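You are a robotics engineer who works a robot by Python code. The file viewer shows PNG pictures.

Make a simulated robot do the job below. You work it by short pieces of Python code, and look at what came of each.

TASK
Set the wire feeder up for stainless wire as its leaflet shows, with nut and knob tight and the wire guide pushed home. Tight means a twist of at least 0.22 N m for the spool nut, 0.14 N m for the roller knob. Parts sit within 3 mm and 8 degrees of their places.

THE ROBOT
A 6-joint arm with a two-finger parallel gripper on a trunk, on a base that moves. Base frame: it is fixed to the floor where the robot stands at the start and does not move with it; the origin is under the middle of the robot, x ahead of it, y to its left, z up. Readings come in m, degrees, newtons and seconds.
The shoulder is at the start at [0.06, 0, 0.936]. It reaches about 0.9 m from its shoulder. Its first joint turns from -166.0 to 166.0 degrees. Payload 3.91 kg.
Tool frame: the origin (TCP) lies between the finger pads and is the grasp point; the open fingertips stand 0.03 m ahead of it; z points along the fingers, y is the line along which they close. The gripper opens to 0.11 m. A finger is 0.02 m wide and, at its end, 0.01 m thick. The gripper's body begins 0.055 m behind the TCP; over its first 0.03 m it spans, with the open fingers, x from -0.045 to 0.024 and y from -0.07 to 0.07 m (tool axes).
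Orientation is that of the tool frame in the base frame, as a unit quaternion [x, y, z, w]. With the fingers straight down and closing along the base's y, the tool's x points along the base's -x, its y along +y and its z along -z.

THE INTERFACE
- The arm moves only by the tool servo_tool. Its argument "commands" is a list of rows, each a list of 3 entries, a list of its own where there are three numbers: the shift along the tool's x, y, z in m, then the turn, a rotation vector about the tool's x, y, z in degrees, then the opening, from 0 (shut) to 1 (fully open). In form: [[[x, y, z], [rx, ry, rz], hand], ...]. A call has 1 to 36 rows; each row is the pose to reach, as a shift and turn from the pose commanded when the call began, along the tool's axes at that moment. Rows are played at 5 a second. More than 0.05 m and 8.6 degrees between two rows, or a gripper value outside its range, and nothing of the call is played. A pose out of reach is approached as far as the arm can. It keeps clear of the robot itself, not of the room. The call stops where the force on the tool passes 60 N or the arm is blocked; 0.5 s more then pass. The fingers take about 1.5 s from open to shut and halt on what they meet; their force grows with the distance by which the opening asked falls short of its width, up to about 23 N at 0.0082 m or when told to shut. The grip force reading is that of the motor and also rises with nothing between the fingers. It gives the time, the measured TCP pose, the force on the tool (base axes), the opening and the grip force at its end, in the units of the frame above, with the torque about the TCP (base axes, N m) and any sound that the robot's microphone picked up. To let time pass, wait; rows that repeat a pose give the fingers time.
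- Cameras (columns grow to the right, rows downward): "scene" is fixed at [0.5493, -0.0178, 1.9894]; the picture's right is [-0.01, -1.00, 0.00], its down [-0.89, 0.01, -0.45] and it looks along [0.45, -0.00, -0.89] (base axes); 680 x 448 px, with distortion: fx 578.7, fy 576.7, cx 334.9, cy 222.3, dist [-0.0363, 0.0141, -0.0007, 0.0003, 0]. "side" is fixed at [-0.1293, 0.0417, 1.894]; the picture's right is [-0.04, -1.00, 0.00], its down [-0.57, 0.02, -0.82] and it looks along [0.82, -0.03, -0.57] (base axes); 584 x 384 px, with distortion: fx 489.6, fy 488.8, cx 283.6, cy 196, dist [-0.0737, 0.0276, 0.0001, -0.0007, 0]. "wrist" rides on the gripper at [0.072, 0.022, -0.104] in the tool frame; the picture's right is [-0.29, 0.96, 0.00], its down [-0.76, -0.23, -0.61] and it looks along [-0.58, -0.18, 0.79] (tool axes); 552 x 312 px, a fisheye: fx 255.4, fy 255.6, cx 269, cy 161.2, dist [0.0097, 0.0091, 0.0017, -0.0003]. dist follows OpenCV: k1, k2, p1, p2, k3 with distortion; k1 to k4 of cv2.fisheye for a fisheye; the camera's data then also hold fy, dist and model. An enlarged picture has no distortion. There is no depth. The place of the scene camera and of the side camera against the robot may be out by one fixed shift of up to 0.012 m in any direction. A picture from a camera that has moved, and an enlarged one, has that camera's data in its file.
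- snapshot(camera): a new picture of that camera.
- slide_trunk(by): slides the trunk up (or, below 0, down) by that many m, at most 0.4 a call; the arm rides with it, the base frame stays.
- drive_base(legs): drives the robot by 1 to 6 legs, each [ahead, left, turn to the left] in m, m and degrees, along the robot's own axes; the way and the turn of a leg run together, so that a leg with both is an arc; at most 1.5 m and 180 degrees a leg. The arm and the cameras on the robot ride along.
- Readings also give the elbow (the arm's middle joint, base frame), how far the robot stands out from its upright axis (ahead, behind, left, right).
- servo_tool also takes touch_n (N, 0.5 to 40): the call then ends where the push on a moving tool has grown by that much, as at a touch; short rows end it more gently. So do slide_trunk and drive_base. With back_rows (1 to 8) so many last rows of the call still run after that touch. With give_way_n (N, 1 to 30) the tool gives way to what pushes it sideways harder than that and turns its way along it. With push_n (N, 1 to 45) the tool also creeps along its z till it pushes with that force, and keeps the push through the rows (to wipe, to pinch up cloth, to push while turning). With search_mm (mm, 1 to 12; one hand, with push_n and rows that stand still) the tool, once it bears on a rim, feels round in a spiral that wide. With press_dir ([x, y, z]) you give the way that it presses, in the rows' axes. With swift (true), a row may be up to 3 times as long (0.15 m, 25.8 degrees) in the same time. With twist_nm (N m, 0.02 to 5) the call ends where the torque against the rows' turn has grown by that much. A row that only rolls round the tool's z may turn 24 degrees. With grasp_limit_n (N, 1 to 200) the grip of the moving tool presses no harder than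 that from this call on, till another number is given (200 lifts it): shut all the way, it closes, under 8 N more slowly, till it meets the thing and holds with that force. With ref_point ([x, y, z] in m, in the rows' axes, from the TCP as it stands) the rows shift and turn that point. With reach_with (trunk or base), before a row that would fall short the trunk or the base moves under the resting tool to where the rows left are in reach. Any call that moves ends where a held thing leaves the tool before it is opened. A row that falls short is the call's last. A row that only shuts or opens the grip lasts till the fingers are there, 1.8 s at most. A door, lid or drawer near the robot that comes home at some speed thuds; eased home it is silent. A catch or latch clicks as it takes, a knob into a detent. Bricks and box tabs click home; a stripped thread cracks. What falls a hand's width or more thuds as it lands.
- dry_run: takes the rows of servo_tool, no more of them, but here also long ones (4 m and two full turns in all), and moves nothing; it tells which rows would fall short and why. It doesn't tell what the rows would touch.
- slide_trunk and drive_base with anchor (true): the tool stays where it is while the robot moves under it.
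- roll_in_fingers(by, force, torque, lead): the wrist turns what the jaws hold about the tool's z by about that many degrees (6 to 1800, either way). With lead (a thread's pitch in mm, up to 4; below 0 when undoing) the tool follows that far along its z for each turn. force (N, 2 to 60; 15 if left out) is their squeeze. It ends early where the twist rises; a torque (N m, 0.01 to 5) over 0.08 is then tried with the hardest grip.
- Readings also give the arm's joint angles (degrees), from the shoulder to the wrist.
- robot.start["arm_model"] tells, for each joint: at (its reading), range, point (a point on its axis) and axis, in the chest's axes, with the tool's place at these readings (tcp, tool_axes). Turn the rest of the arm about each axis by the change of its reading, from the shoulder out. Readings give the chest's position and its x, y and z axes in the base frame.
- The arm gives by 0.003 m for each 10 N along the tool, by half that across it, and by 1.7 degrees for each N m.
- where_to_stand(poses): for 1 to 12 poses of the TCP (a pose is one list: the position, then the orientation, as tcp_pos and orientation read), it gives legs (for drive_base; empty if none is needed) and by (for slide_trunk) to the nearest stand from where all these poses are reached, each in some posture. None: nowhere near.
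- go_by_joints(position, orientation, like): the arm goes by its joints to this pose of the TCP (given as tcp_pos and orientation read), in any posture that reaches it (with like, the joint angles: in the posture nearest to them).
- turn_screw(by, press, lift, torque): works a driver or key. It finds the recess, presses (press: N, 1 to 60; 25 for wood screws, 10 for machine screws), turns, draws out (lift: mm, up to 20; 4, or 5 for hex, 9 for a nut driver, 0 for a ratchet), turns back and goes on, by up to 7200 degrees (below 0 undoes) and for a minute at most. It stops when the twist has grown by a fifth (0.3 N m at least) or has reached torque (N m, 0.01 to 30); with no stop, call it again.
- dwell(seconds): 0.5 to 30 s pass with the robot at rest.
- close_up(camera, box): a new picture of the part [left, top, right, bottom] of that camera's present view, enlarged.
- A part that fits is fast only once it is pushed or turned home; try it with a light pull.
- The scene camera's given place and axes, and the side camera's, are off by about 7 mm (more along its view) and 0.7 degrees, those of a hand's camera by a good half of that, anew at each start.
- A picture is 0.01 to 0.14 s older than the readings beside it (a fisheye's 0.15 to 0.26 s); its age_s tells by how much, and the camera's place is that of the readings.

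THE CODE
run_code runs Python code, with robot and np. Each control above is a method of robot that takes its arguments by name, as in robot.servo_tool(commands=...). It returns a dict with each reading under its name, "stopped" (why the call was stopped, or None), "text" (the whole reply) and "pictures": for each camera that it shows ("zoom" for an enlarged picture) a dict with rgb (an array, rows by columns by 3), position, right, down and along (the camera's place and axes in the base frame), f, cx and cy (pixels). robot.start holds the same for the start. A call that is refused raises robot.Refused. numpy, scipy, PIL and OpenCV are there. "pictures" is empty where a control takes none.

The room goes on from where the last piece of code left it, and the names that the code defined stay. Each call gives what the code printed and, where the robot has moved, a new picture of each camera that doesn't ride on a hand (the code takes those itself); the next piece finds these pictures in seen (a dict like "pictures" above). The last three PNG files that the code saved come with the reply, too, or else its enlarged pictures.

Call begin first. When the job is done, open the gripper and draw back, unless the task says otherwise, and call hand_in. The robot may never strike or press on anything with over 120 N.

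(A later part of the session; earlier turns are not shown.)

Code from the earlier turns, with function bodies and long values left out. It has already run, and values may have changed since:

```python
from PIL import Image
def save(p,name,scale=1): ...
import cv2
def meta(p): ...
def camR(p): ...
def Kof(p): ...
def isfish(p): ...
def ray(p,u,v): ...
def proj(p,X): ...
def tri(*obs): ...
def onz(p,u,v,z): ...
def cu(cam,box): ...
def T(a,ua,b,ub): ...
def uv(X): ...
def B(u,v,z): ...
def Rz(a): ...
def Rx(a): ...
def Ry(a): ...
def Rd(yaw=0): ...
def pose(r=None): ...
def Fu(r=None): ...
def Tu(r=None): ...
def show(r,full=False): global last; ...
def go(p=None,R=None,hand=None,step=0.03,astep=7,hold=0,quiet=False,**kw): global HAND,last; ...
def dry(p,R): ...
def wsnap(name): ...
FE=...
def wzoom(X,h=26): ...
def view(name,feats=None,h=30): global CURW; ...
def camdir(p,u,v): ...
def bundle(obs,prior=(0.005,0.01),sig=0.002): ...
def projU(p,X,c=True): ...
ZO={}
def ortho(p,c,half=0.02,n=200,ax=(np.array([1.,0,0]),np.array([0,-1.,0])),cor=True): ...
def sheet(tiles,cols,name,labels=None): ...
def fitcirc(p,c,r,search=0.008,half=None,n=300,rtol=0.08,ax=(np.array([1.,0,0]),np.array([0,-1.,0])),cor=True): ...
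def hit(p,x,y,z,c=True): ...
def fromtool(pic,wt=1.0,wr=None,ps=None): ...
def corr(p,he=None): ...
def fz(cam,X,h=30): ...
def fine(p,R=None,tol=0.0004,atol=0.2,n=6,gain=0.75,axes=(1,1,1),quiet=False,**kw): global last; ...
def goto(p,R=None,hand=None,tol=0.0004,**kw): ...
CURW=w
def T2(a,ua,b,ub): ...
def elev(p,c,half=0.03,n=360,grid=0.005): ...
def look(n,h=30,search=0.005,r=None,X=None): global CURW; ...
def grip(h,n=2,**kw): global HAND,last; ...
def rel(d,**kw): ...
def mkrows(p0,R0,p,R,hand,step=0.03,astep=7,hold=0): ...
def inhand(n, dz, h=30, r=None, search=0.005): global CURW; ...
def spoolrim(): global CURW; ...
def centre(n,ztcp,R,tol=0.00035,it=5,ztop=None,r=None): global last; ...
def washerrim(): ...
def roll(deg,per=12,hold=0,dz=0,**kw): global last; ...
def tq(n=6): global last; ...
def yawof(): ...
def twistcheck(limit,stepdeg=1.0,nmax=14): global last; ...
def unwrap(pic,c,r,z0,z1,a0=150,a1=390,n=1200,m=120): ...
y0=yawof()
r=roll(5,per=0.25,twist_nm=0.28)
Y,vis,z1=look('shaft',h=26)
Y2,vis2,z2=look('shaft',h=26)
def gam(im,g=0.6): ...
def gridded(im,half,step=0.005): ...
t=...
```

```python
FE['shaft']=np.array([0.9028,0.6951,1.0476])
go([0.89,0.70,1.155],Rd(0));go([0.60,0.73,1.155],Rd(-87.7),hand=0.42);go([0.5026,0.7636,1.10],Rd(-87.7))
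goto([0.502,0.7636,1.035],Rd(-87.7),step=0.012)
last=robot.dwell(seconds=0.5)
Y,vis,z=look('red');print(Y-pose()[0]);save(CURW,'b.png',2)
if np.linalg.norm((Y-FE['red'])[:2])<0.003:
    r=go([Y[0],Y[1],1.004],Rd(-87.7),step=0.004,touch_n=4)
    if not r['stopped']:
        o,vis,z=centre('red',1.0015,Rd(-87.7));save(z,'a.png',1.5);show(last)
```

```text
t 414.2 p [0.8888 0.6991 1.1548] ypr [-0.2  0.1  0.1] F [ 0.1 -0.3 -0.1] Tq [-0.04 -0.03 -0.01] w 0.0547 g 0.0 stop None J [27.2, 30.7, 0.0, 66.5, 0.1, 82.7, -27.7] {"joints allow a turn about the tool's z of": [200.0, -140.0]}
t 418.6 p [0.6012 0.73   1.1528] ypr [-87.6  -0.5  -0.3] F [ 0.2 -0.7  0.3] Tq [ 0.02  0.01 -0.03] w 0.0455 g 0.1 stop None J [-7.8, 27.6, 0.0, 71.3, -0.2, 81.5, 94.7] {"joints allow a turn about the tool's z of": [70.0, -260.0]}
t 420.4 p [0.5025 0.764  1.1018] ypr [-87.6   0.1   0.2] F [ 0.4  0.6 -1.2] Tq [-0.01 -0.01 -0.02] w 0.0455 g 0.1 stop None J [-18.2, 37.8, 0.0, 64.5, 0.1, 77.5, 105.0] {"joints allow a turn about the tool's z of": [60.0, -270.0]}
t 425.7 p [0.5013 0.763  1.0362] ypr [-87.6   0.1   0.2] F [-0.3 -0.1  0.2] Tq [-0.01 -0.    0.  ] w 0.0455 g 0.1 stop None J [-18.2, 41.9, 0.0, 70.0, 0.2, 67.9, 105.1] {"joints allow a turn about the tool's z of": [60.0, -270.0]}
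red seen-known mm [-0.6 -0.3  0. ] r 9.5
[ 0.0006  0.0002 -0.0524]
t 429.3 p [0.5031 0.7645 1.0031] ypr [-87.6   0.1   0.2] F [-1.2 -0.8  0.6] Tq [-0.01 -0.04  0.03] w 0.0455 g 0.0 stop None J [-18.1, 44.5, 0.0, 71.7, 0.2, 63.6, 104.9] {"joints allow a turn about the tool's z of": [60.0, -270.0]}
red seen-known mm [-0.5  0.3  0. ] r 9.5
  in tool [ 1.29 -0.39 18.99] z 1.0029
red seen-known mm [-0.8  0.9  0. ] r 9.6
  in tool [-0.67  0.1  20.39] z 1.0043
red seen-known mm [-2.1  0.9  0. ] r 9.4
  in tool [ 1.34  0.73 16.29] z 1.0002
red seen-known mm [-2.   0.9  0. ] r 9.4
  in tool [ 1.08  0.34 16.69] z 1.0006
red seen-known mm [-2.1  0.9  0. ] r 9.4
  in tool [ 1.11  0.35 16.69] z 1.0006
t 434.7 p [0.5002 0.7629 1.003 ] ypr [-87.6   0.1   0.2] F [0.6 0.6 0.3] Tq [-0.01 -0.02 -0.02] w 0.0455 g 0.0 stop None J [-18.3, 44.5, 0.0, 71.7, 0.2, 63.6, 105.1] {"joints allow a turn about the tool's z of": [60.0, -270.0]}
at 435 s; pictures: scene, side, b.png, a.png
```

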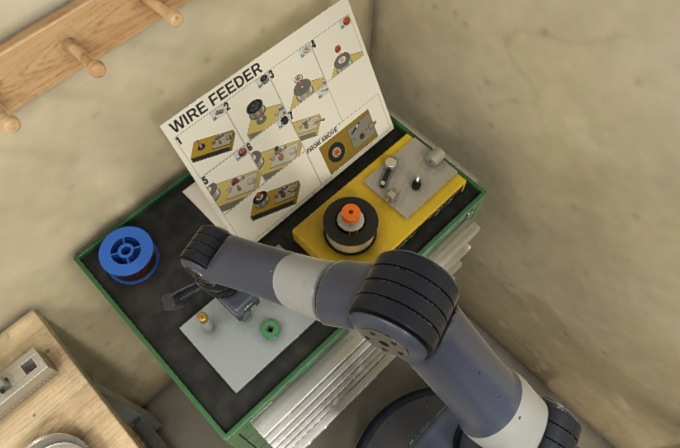

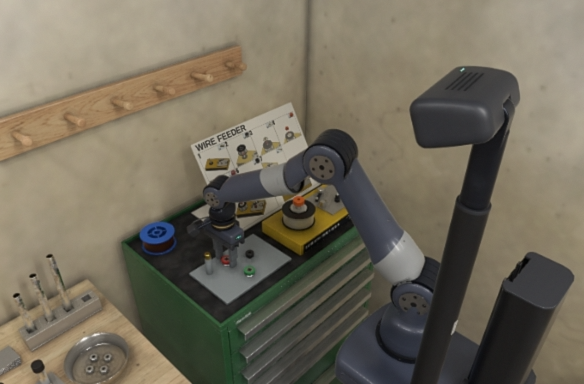

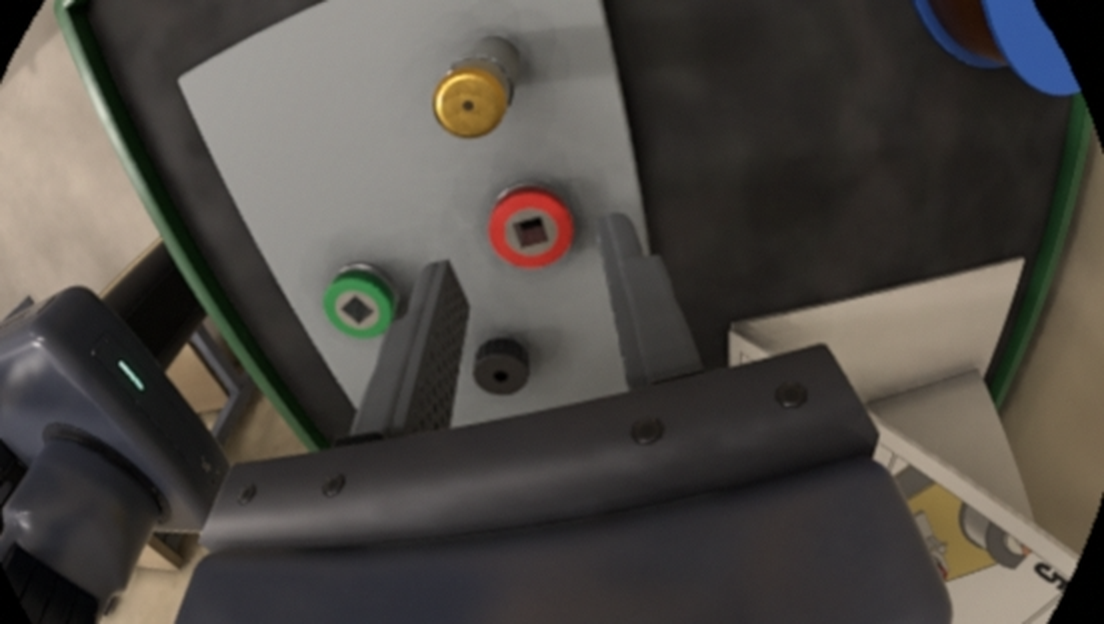

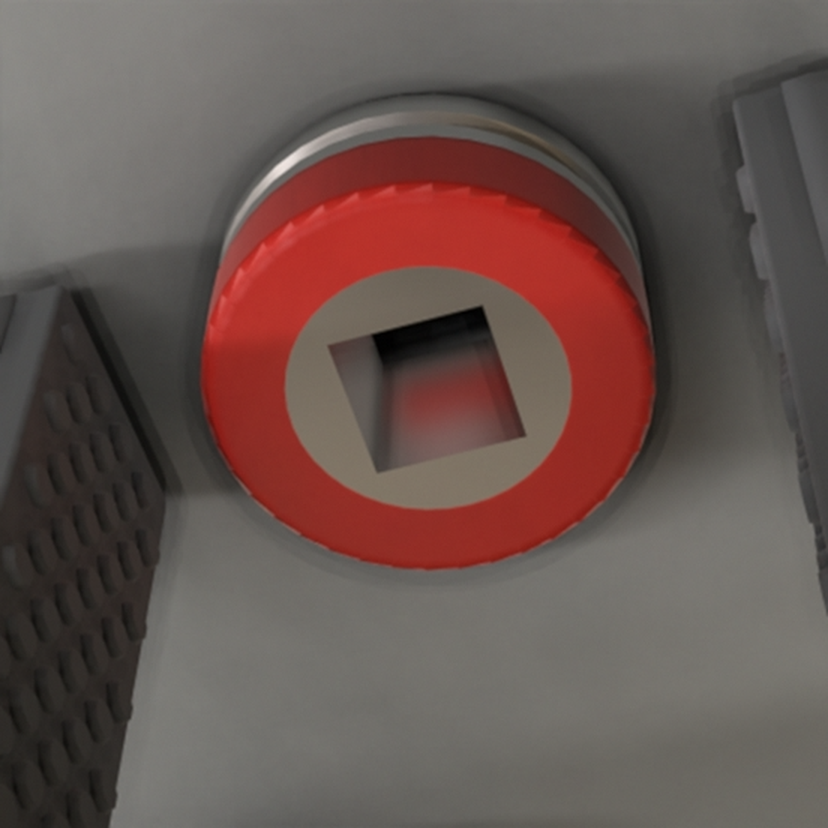

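```python
grip(0,3);DZ=pose()[0][2]-0.9836
o,vis,z=inhand('red',DZ)
rel([0,0,0.03],step=0.008)
go([0.505,0.76,1.12],Rd(-88));go([0.60,0.72,1.16],Rd(-90));go([0.9028,0.6951,1.16],Rd(-90))
goto([0.9028,0.6951,1.088],Rd(-90),step=0.012)
last=robot.dwell(seconds=0.5)
OR,vis,z=inhand('red',DZ,h=34);save(z,'a.png',1.5)
p,R=pose();ctr=p+R@OR
t=[gridded(gam(ortho(z,ctr,0.012,480)),0.012),gridded(gam(ortho(z,np.r_[ctr[:2],1.022],0.012,480)),0.012),gridded(gam(ortho(z,np.r_[ctr[:2],1.010],0.012,480)),0.012)]
sheet(t,3,'b.png');print(ctr)
save(fz('side',FE['shaft'],20),'c.png',1.6)
```

```text
t 435.9 p [0.5005 0.7627 1.0032] ypr [-88.   -0.1   0.2] F [-0.6 -0.   1.8] Tq [-0.01  0.05 -0.02] w 0.0289 g 23.0 stop None J [-18.3, 44.6, 0.0, 71.6, 0.1, 63.8, 105.6] {'mean force': [-0.13, -0.06, 1.52], "joints allow a turn about the tool's z of": [60.0, -270.0]}
red in tool mm [-0.86  0.23 19.6 ] r 9.53
t 437.6 p [0.5006 0.7647 1.0324] ypr [-88.   -0.    0.1] F [-0.6  1.4 -1.3] Tq [0.01 0.01 0.02] w 0.0289 g 23.0 stop None J [-18.4, 42.4, 0.0, 69.7, 0.1, 67.8, 105.7] {"joints allow a turn about the tool's z of": [60.0, -270.0]}
t 439.3 p [0.5033 0.7595 1.1208] ypr [-88.   -0.    0.1] F [-0.1 -0.4 -0.3] Tq [ 0.   -0.01  0.  ] w 0.0289 g 22.8 stop None J [-18.2, 36.4, 0.0, 63.7, 0.1, 79.9, 105.5] {"joints allow a turn about the tool's z of": [60.0, -270.0]}
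t 441.2 p [0.5994 0.7214 1.1601] ypr [-89.5   0.2  -0.4] F [ 0.5 -0.8 -0.4] Tq [-0.03 -0.01  0.04] w 0.0289 g 22.8 stop None J [-8.4, 25.7, 0.0, 72.8, -0.4, 81.3, 97.2] {"joints allow a turn about the tool's z of": [70.0, -270.0]}
t 445.1 p [0.9027 0.6917 1.1581] ypr [-90.2   0.    0. ] F [-0.4 -0.2 -0.6] Tq [-0.02  0.01  0.  ] w 0.0289 g 22.7 stop None J [29.0, 30.8, 0.0, 65.6, 0.0, 83.5, 60.6] {"joints allow a turn about the tool's z of": [110.0, -230.0]}
t 450.7 p [0.903  0.6956 1.0866] ypr [-90.2   0.    0. ] F [ 0.1  0.  -1. ] Tq [ 0.01 -0.02 -0.01] w 0.0289 g 22.7 stop None J [28.7, 34.5, 0.0, 72.7, 0.0, 72.8, 60.8] {"joints allow a turn about the tool's z of": [110.0, -230.0]}
red in tool mm [-0.82  0.2  19.6 ] r 9.52
[0.9038 0.6957 1.067 ]
at 451 s; pictures: scene, side, a.png, b.png, c.png
```

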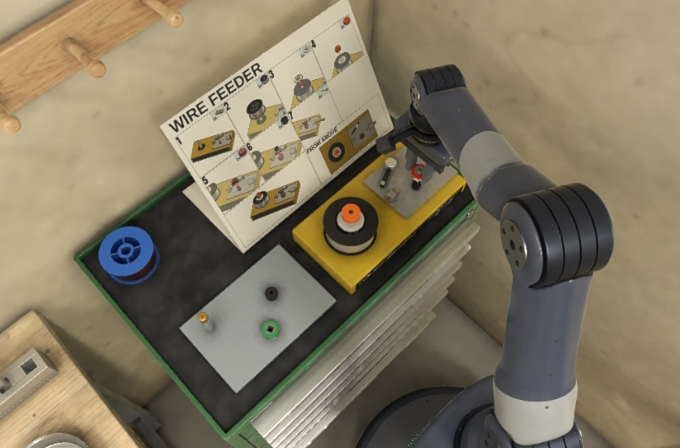

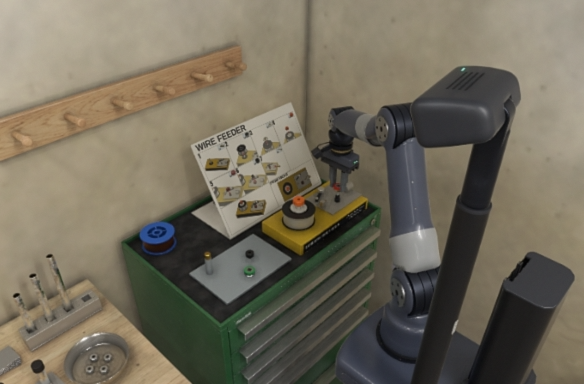

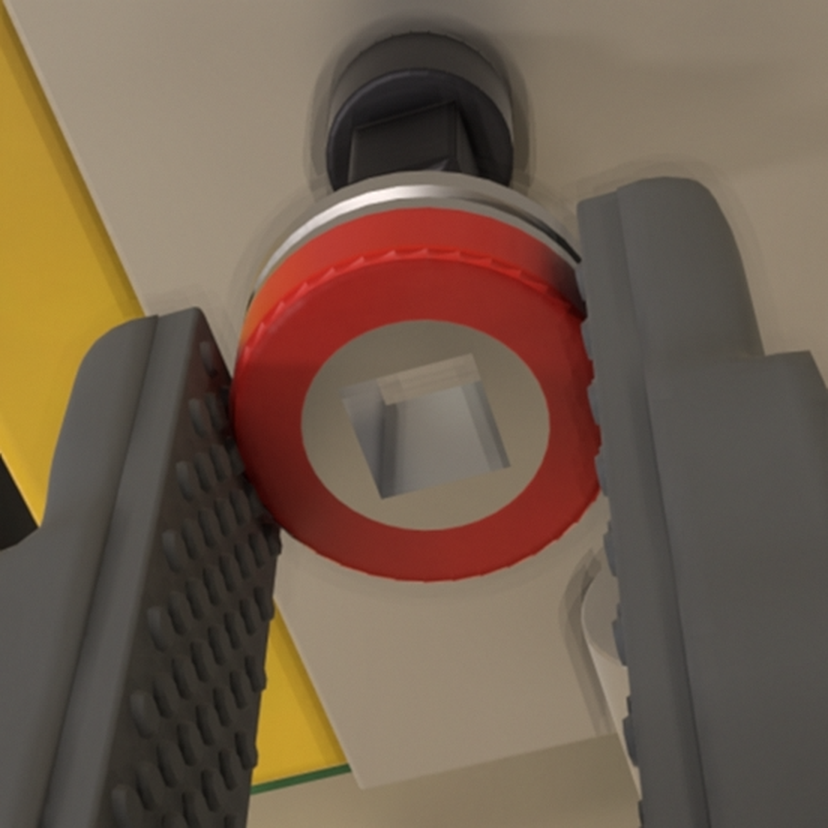

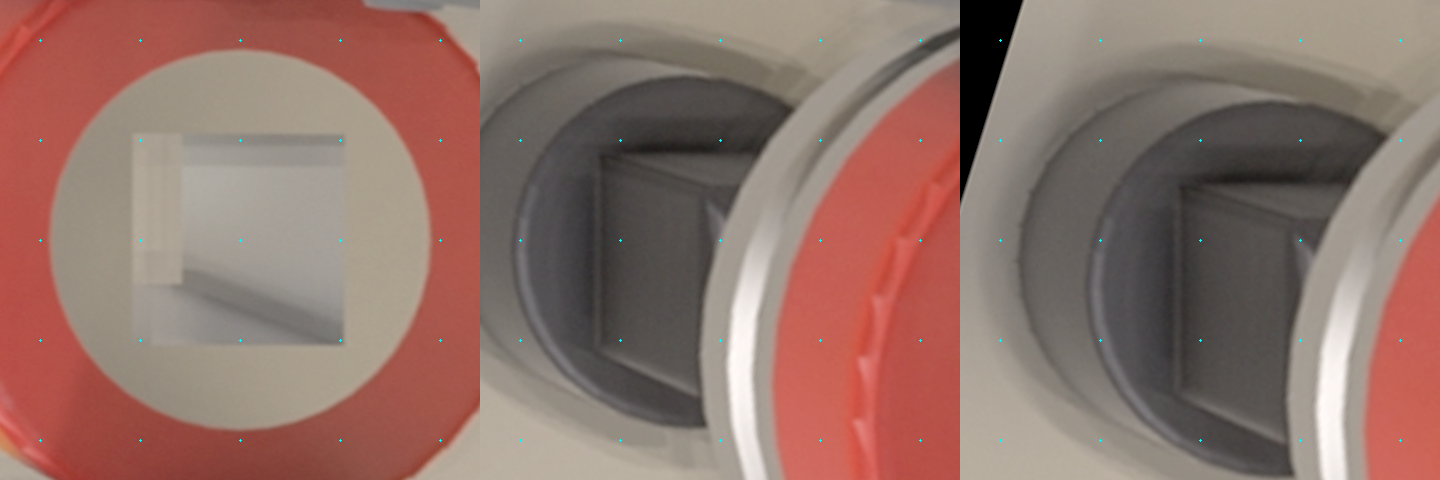

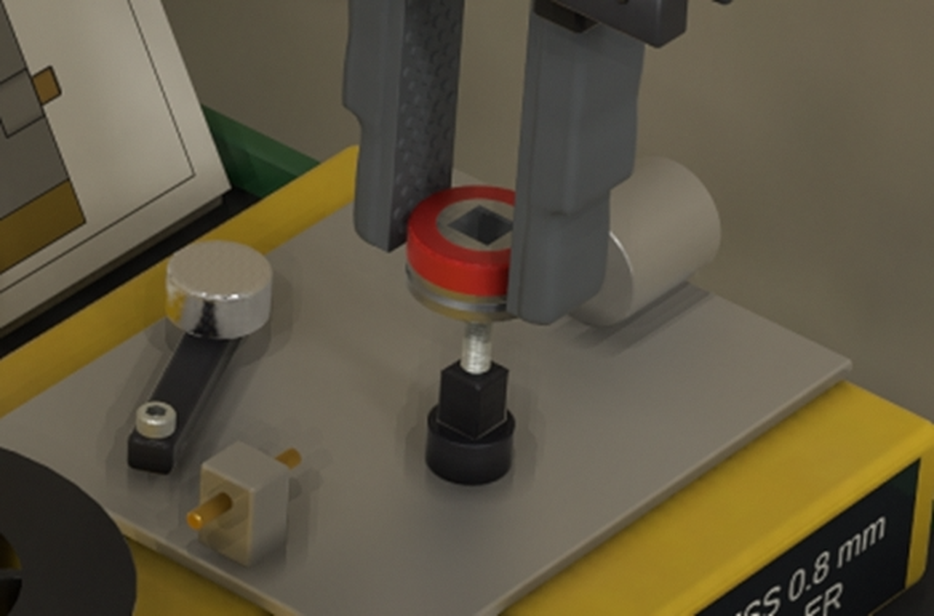

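```python
tp=pose()[0]+[-0.0012,-0.0006,0]
fine(tp,Rd(-90.2),n=3)
r=go([tp[0],tp[1],1.072],Rd(-90.2),step=0.0015,touch_n=3)
if not r['stopped']: fine([tp[0],tp[1],1.072],Rd(-90.2),n=4,axes=(1,1,0.3))
last=robot.dwell(seconds=0.5)
OR,vis,z=inhand('red',DZ,h=34);save(z,'a.png',1.5)
p,R=pose();ctr=p+R@OR
t=[gridded(gam(ortho(z,np.r_[ctr[:2],1.0476],0.012,480)),0.012),gridded(gam(ortho(z,np.r_[ctr[:2],1.022],0.012,480)),0.012),gridded(gam(ortho(z,np.r_[ctr[:2],1.010],0.012,480)),0.012)]
sheet(t,3,'b.png');print(ctr)
save(fz('side',FE['shaft'],20),'c.png',1.6)
```

```text
t 452.9 p [0.9018 0.6947 1.087 ] ypr [-90.2   0.    0. ] F [ 0.4  0.  -0.4] Tq [-0.    0.01 -0.05] w 0.0289 g 22.9 stop None J [28.7, 34.3, 0.0, 73.2, 0.0, 72.5, 60.8] {"joints allow a turn about the tool's z of": [110.0, -230.0]}
t 455.4 p [0.9016 0.6959 1.0712] ypr [-90.2   0.    0. ] F [-0.7 -0.7 -0.6] Tq [ 0.03  0.03 -0.05] w 0.0289 g 22.7 stop None J [28.5, 35.4, 0.0, 74.2, 0.0, 70.4, 61.0] {"joints allow a turn about the tool's z of": [110.0, -230.0]}
t 457.7 p [0.9011 0.6951 1.0712] ypr [-90.2   0.    0. ] F [ 0.3  0.3 -0.6] Tq [ 0.01 -0.02  0.02] w 0.0289 g 23.0 stop None J [28.6, 35.2, 0.0, 74.4, 0.0, 70.4, 60.9] {"joints allow a turn about the tool's z of": [110.0, -230.0]}
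red in tool mm [-0.82  0.2  19.6 ] r 9.52
[0.9019 0.6952 1.0516]
at 458 s; pictures: scene, side, a.png, b.png, c.png
```

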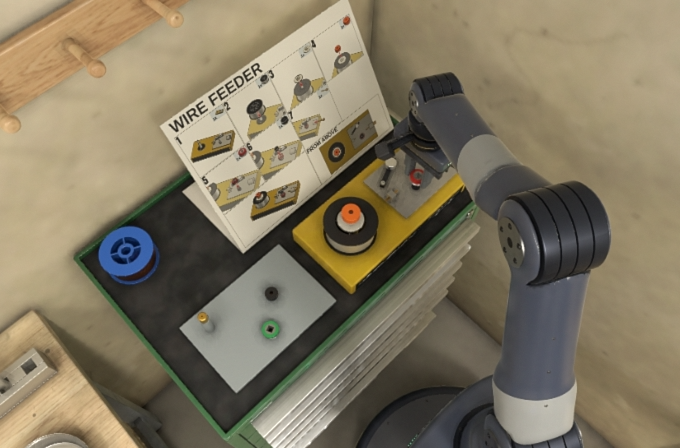

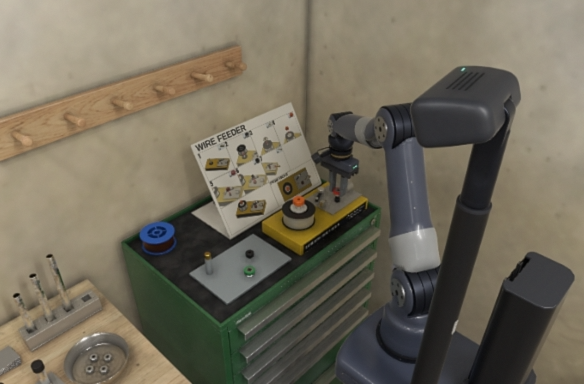

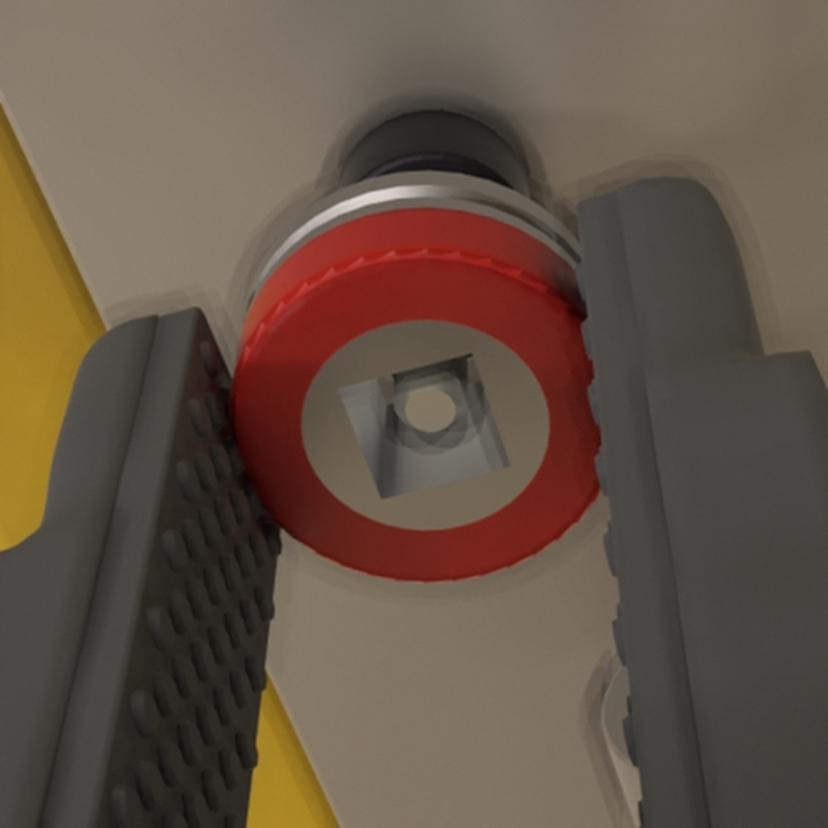

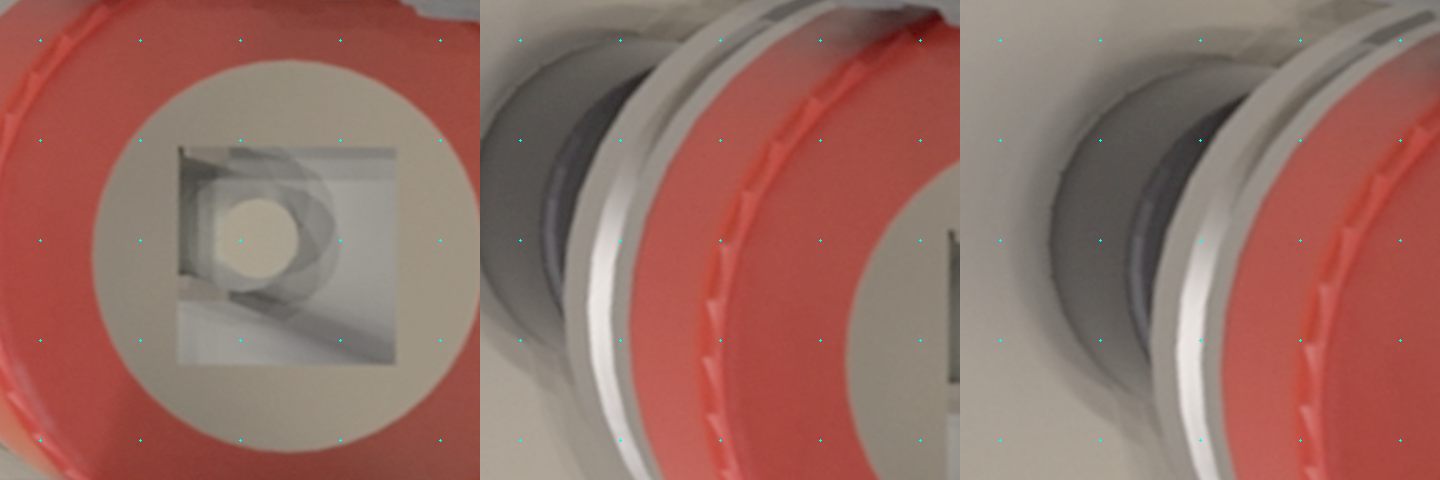

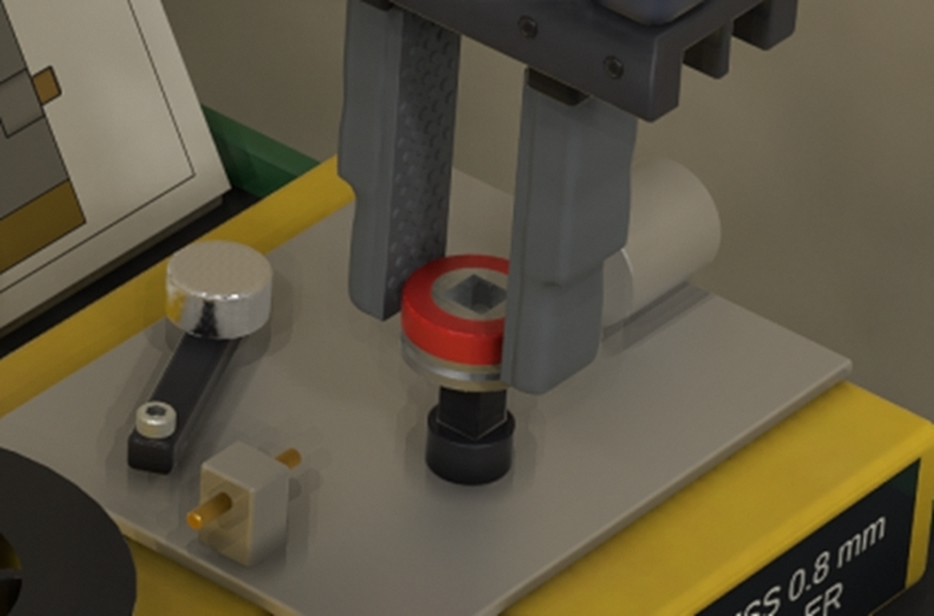

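```python
p=pose()[0]
r=go([p[0]+0.0004,p[1],1.051],Rd(-90.2),step=0.0008,touch_n=5)
show(robot.dwell(seconds=0.5))
OR,vis,z=inhand('red',DZ,h=34);save(z,'a.png',1.5)
save(fz('side',FE['shaft'],20),'c.png',1.6)
```

```text
t 464.3 p [0.9032 0.6948 1.0539] ypr [-90.2  -0.    0.1] F [-1.1 -0.7  0.4] Tq [0.   0.   0.01] w 0.0289 g 23.2 stop stopped in row 26: the force on the tool changed by as much as was asked; the commanded pose now lies on the row's line, as far along as the tool got J [28.8, 36.5, 0.0, 75.6, 0.1, 67.9, 60.7] {"joints allow a turn about the tool's z of": [110.0, -230.0], 'stopped in row 26': "the force on the tool changed by as much as was asked; the commanded pose now lies on the row's line, as far along as the tool got"}
t 464.8 p [0.9032 0.6949 1.0539] ypr [-90.2  -0.    0.1] F [-1.4  0.5 -0.7] Tq [0.02 0.05 0.  ] w 0.0289 g 22.8 stop None J [28.8, 36.5, 0.0, 75.6, 0.1, 67.9, 60.7] {'mean force': [-0.88, 1.25, -0.68]}
red in tool mm [-0.81  0.2  19.6 ] r 9.52
at 465 s; pictures: scene, side, a.png, c.png
```

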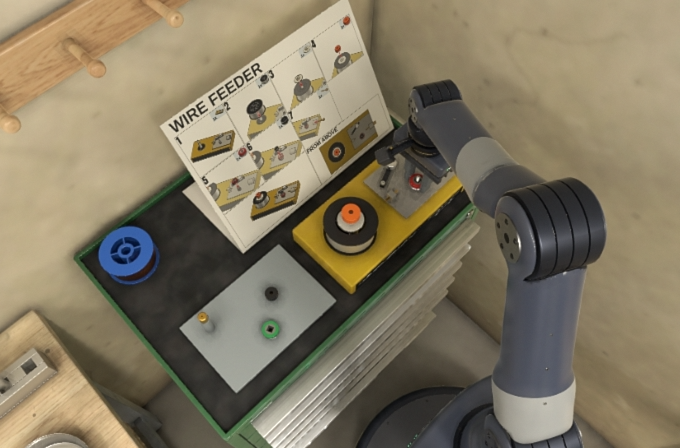

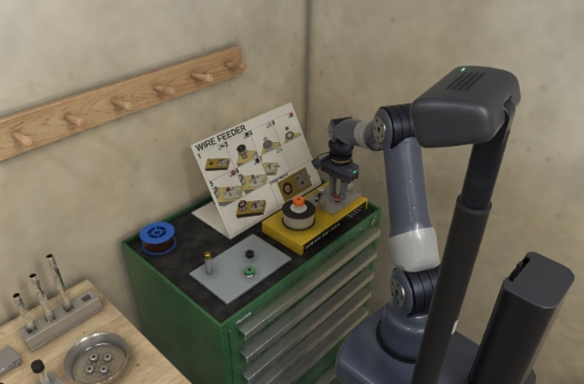

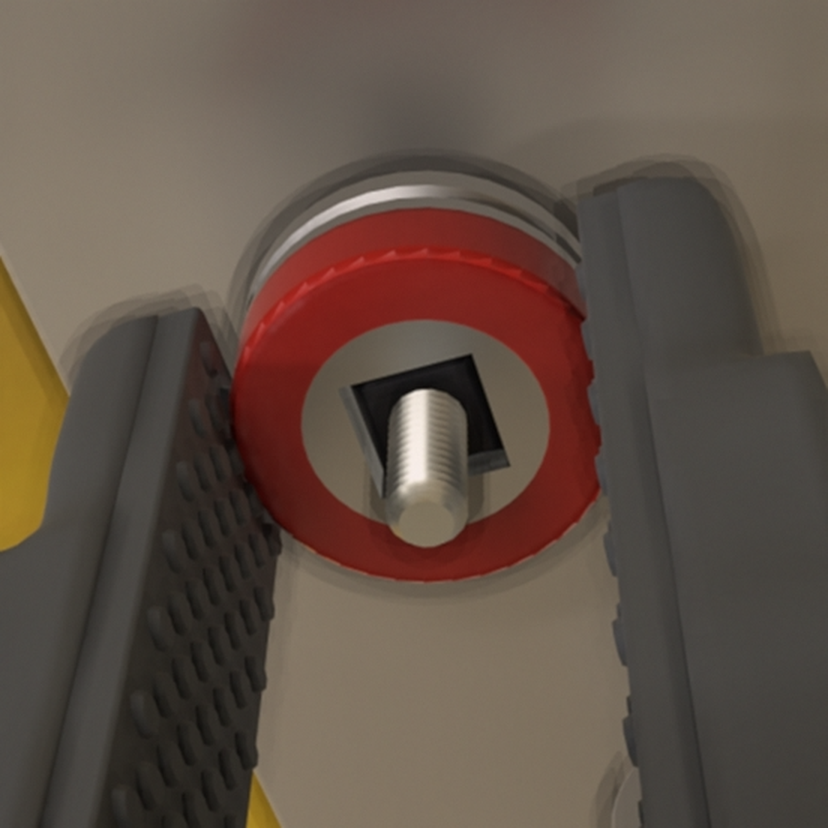

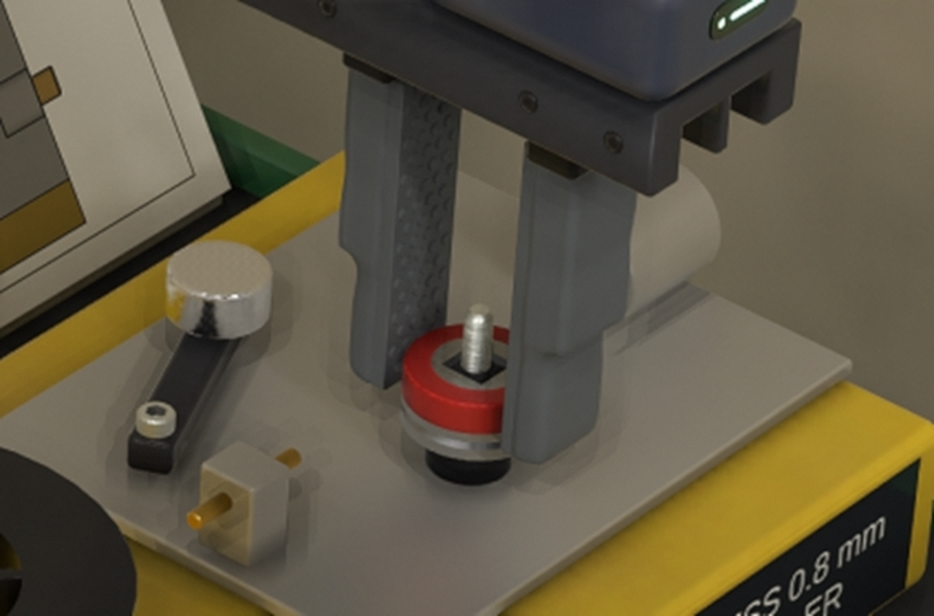

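```python
last=robot.servo_tool(commands=[[[0,0,0],[0,0,0],0]]*6,push_n=6);show(last)
rel([0,0,0.001]);grip(0.4,2)
go([0.9028,0.6951,1.09],Rd(-90),step=0.008)
go([0.9028,0.6951,1.16],Rd(-90));go([0.60,0.72,1.16],Rd(-90),hand=0.36);go([0.5628,0.7345,1.10],Rd(-90))
goto([0.562,0.7347,1.035],Rd(-90),step=0.012)
last=robot.dwell(seconds=0.5)
Y,vis,z=look('knob');print(Y-pose()[0]);save(CURW,'b.png',2)
if np.linalg.norm((Y-FE['knob'])[:2])<0.003:
    r=go([Y[0],Y[1],1.005],Rd(-90),step=0.004,touch_n=4)
    if not r['stopped']:
        o,vis,z=centre('knob',1.004,Rd(-90),it=7);save(z,'a.png',1.5);show(last)
```

```text
t 466.2 p [0.9032 0.6948 1.0538] ypr [-90.2   0.1   0. ] F [-1.5  1.5  5.3] Tq [-0.    0.03 -0.01] w 0.0289 g 23.2 stop None J [28.9, 36.5, 0.0, 75.7, 0.1, 67.7, 60.6] {'mean force': [0.44, 1.42, 5.02], "joints allow a turn about the tool's z of": [110.0, -230.0]}
t 466.5 p [0.9032 0.6948 1.0538] ypr [-90.2   0.1   0. ] F [-0.7  1.1  5.1] Tq [-0.03  0.06  0.03] w 0.0289 g 23.3 stop None J [28.9, 36.5, 0.0, 75.7, 0.1, 67.7, 60.6] {"joints allow a turn about the tool's z of": [110.0, -230.0]}
t 468.1 p [0.9032 0.6952 1.0545] ypr [-90.2  -0.    0.1] F [-0.6 -0.4  0.4] Tq [-0.01 -0.01  0.02] w 0.0441 g 0.0 stop None J [28.9, 36.6, 0.0, 75.4, 0.1, 68.0, 60.6] {'mean force': [-0.2, 0.36, -0.26], "joints allow a turn about the tool's z of": [110.0, -230.0]}
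t 470.2 p [0.9021 0.6936 1.0863] ypr [-89.8  -0.    0.1] F [-0.1  0.2 -0.2] Tq [ 0.01  0.01 -0.01] w 0.0441 g 0.0 stop None J [28.8, 34.2, 0.0, 73.1, 0.1, 72.8, 60.2] {"joints allow a turn about the tool's z of": [110.0, -230.0]}
t 472.0 p [0.9039 0.6968 1.1617] ypr [-90.2   0.1   0. ] F [ 0.6 -0.7 -0.8] Tq [0.04 0.01 0.01] w 0.0441 g 0.1 stop None J [28.8, 31.2, 0.0, 64.4, 0.0, 84.3, 60.7] {"joints allow a turn about the tool's z of": [110.0, -230.0]}
t 476.0 p [0.6001 0.7189 1.1607] ypr [-89.7  -0.   -0.3] F [-0.4  0.5  0.5] Tq [ 0.03 -0.01  0.01] w 0.0396 g 0.0 stop None J [-8.3, 25.4, 0.0, 73.2, -0.2, 81.5, 97.4] {"joints allow a turn about the tool's z of": [70.0, -270.0]}
t 477.7 p [0.5621 0.7342 1.0979] ypr [-90.3   0.    0. ] F [-0.8 -0.1  0.2] Tq [ 0.01 -0.02 -0.01] w 0.0396 g 0.1 stop None J [-12.4, 31.5, 0.0, 75.2, 0.0, 73.1, 102.0] {"joints allow a turn about the tool's z of": [70.0, -270.0]}
t 483.0 p [0.5618 0.7352 1.0356] ypr [-89.8   0.    0. ] F [-0.7 -0.4 -0.1] Tq [-0.02  0.01  0.02] w 0.0396 g 0.1 stop None J [-12.5, 36.2, 0.0, 79.9, 0.0, 63.8, 101.6] {"joints allow a turn about the tool's z of": [70.0, -270.0]}
knob seen-known mm [ 0.7 -0.1  0. ] r 3.3
[ 0.0016 -0.0006 -0.0478]
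t 486.4 p [0.5634 0.7338 1.0034] ypr [-90.3   0.   -0.1] F [-0.1 -0.3  1.4] Tq [0.03 0.01 0.  ] w 0.0396 g 0.1 stop None J [-12.3, 38.7, 0.0, 81.9, 0.0, 59.3, 101.8] {"joints allow a turn about the tool's z of": [70.0, -270.0]}
knob seen-known mm [-0.8 -0.1  0. ] r 3.3
  in tool [ 1.54  0.41 16.05] z 1.0038
knob seen-known mm [-0.8  1.3  0. ] r 3.3
  in tool [ 0.1   0.23 16.45] z 1.0042
t 487.9 p [0.5621 0.7356 1.0042] ypr [-90.3   0.   -0.1] F [-0.1  0.4 -0.8] Tq [-0.01  0.01 -0.01] w 0.0396 g 0.0 stop None J [-12.4, 38.7, 0.0, 81.8, 0.0, 59.5, 102.0] {'mean force': [0.48, -0.04, -0.04]}
at 488 s; pictures: scene, side, b.png, a.png
```

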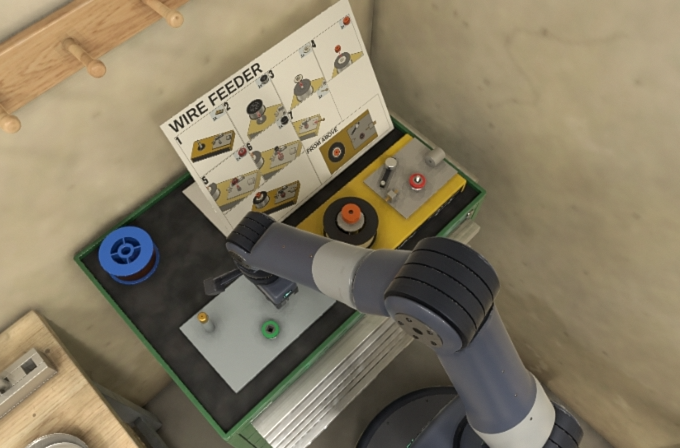

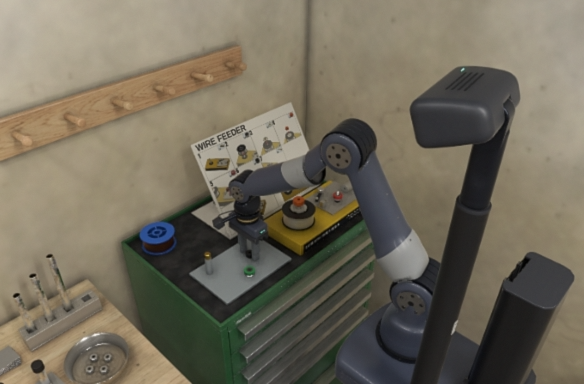

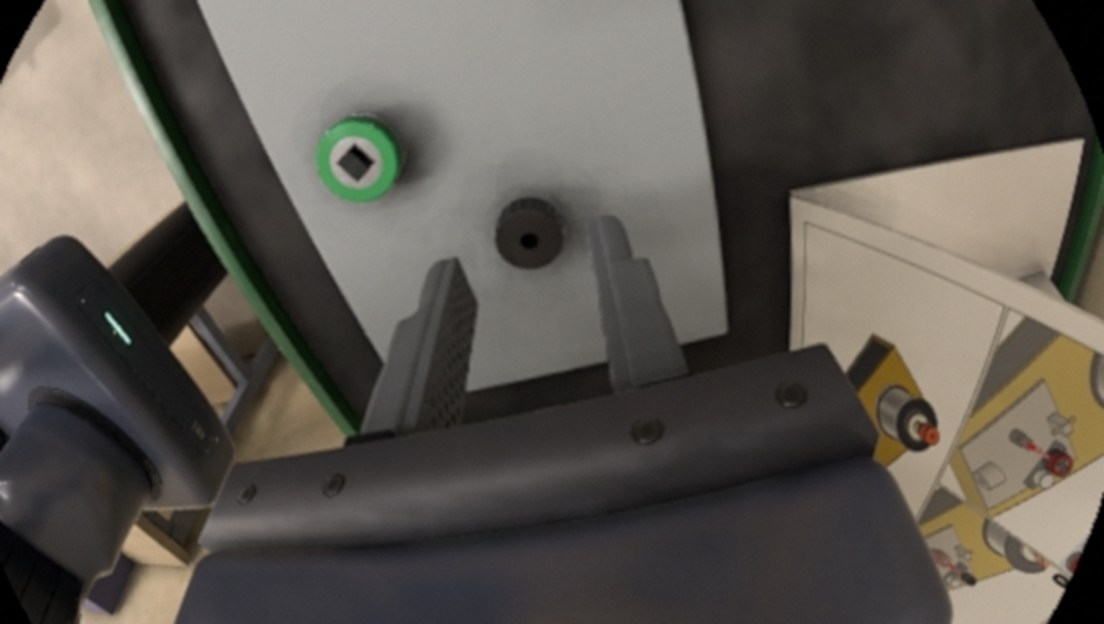

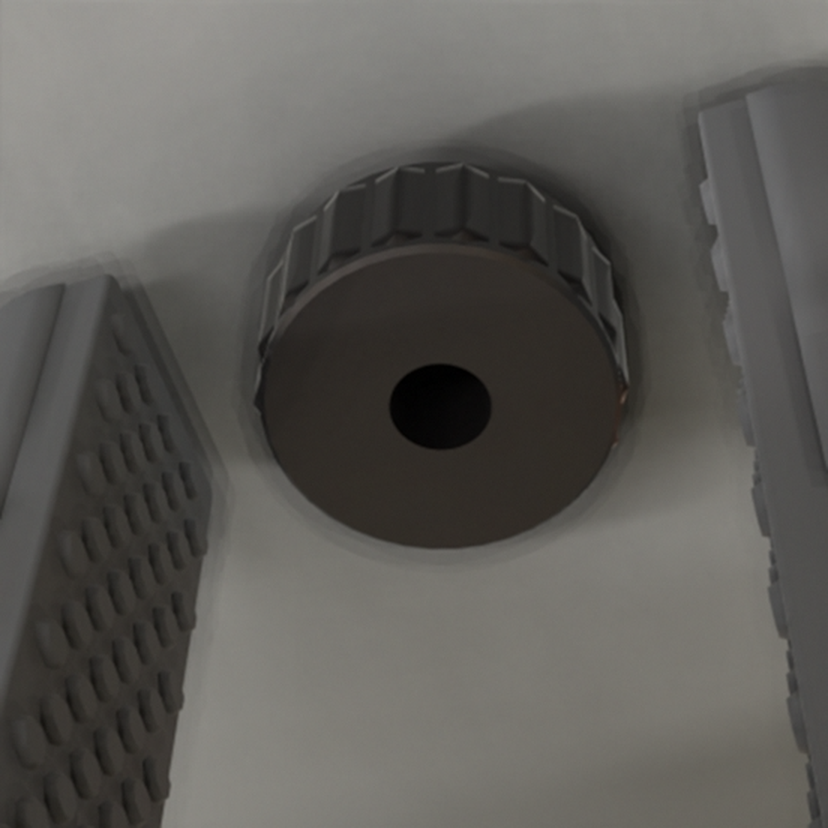

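```python
grip(0,3);DZ=pose()[0][2]-0.9877
o,vis,z=inhand('knob',DZ)
rel([0,0,0.03],step=0.008)
go([0.565,0.73,1.12],Rd(-90));go([0.62,0.72,1.16],Rd(-70));go([0.9028,0.6951,1.16],Rd(0))
goto([0.9028,0.6951,1.088],Rd(0),step=0.012)
def knobalign():
    global last,OK
    last=robot.dwell(seconds=0.5)
    OK,vis,z=inhand('knob',DZ,h=34)
    p,R=pose();ctr=p+R@OK;X=np.r_[ctr[:2],1.0343]
    Y,r_,v1=fitcirc(z,X,0.0095,search=0.003,n=480,rtol=0.03)
    print('roller - knob',((Y-X)*1000).round(2),r_);save(z,'a.png',1.5);Image.fromarray(v1).save('b.png')
    return Y-X
d=knobalign()
save(fz('side',FE['shaft'],20),'c.png',1.6)
```

```text
t 489.1 p [0.5621 0.7357 1.0046] ypr [-90.3  -0.1  -0.2] F [-0.6  0.6 -0.7] Tq [ 0.01  0.01 -0.03] w 0.0235 g 23.2 stop None J [-12.4, 38.8, 0.0, 81.7, -0.1, 59.6, 102.0] {'mean force': [0.0, 0.27, -0.15], "joints allow a turn about the tool's z of": [70.0, -270.0]}
knob in tool mm [ 0.14  0.27 16.9 ] r 3.33
t 491.2 p [0.5628 0.7342 1.0335] ypr [-90.3  -0.1  -0.2] F [ 0.  -0.1 -1. ] Tq [0.01 0.02 0.03] w 0.0235 g 23.3 stop None J [-12.5, 36.2, 0.0, 80.1, -0.1, 63.8, 102.0] {"joints allow a turn about the tool's z of": [70.0, -270.0]}
t 492.9 p [0.5657 0.7301 1.1201] ypr [-89.8  -0.1  -0.2] F [0.3 0.8 0.1] Tq [-0.04 -0.02  0.01] w 0.0235 g 23.2 stop None J [-12.2, 29.7, 0.0, 74.0, -0.1, 76.2, 101.2] {"joints allow a turn about the tool's z of": [70.0, -270.0]}
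t 494.6 p [0.6215 0.7212 1.1606] ypr [-70.    0.1   0.5] F [-0.6  0.1 -0.2] Tq [ 0.02 -0.02  0.  ] w 0.0235 g 22.9 stop None J [-5.4, 25.2, 0.0, 73.4, 0.4, 81.2, 74.7] {"joints allow a turn about the tool's z of": [90.0, -240.0]}
t 498.5 p [0.9    0.6954 1.1596] ypr [-0.2  0.2 -0.2] F [0.6 0.1 0.8] Tq [ 0.01 -0.02  0.  ] w 0.0235 g 23.3 stop None J [28.4, 30.8, 0.0, 65.3, -0.1, 83.7, -28.9] {"joints allow a turn about the tool's z of": [200.0, -140.0]}
t 503.7 p [0.9038 0.6949 1.0888] ypr [0.3 0.  0. ] F [ 0.3 -0.3  0.4] Tq [ 0.   -0.01  0.01] w 0.0235 g 23.0 stop None J [28.8, 34.3, 0.0, 72.7, -0.1, 72.9, -29.7] {"joints allow a turn about the tool's z of": [200.0, -140.0]}
knob in tool mm [ 0.05  0.26 16.9 ] r 3.38
roller - knob [ 0.36 -0.39  0.  ] 0.009570435023329833
at 504 s; pictures: scene, side, a.png, b.png, c.png
```

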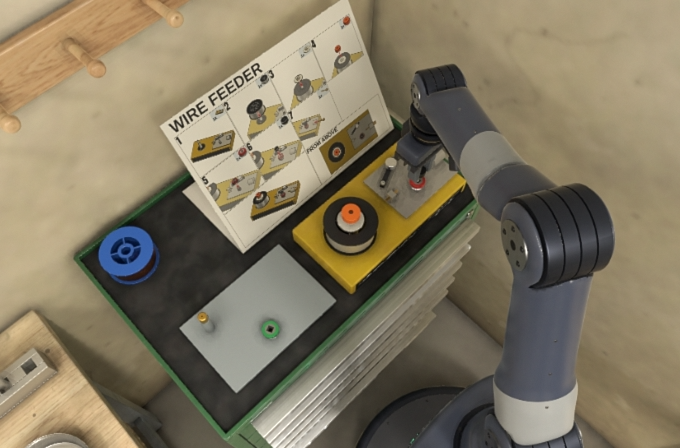

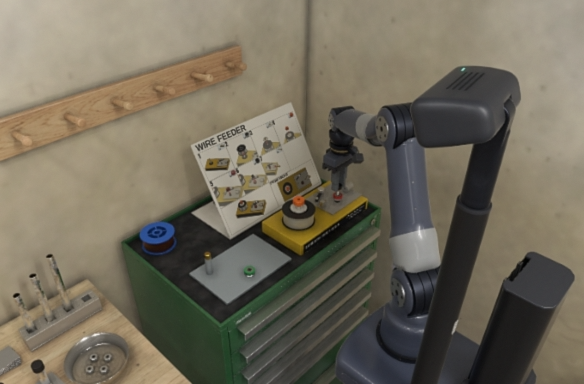

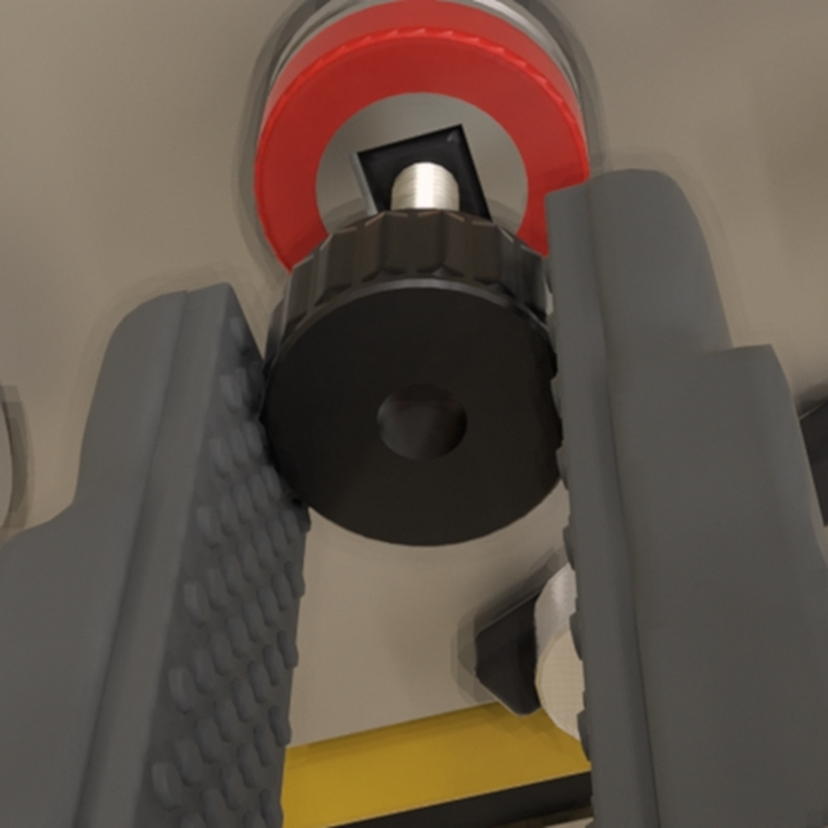

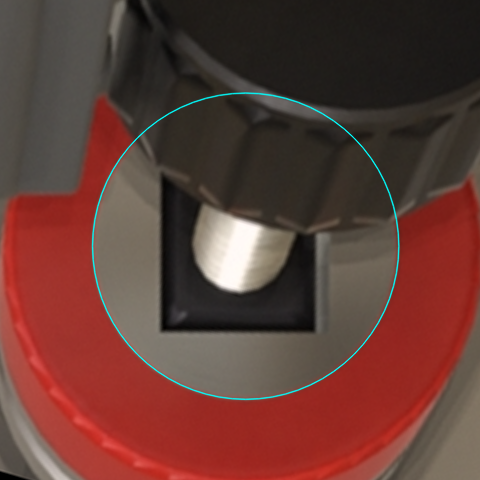

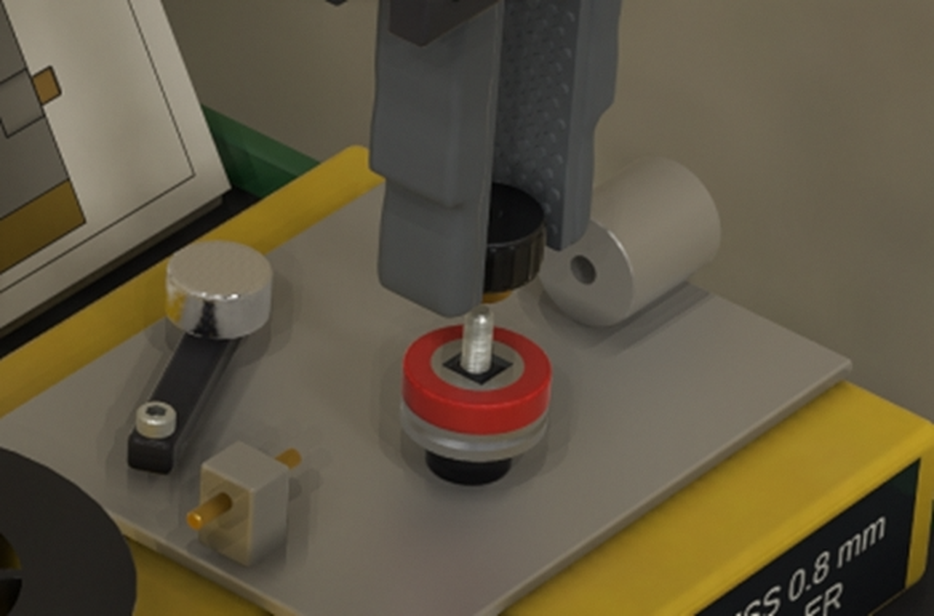

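```python
p=pose()[0]
r=go([p[0],p[1]-0.0003,1.068],Rd(0),step=0.0007,touch_n=3.5)
show(robot.dwell(seconds=0.5))
d=knobalign()
save(fz('side',FE['shaft'],20),'c.png',1.6)
```

```text
t 507.5 p [0.9031 0.6956 1.0823] ypr [ 0.3 -0.  -0.1] F [ 0.5 -1.8  1.4] Tq [-0.06  0.01  0.  ] w 0.0235 g 23.0 stop stopped in row 14: the force on the tool changed by as much as was asked; the commanded pose now lies on the row's line, as far along as the tool got J [28.7, 35.0, 0.0, 72.9, -0.2, 72.1, -29.6] {"joints allow a turn about the tool's z of": [200.0, -140.0], 'stopped in row 14': "the force on the tool changed by as much as was asked; the commanded pose now lies on the row's line, as far along as the tool got"}
t 508.0 p [0.903  0.6956 1.0824] ypr [ 0.3 -0.  -0.1] F [-0.1 -2.3  1.6] Tq [-0.11 -0.01 -0.01] w 0.0235 g 23.7 stop None J [28.7, 35.0, 0.0, 72.9, -0.2, 72.2, -29.6] {'mean force': [-1.98, -1.33, 1.36]}
knob in tool mm [ 0.05  0.29 16.9 ] r 3.40
roller - knob [ 0.41 -0.98  0.  ] 0.009541537155458787
at 508 s; pictures: scene, side, a.png, b.png, c.png
```

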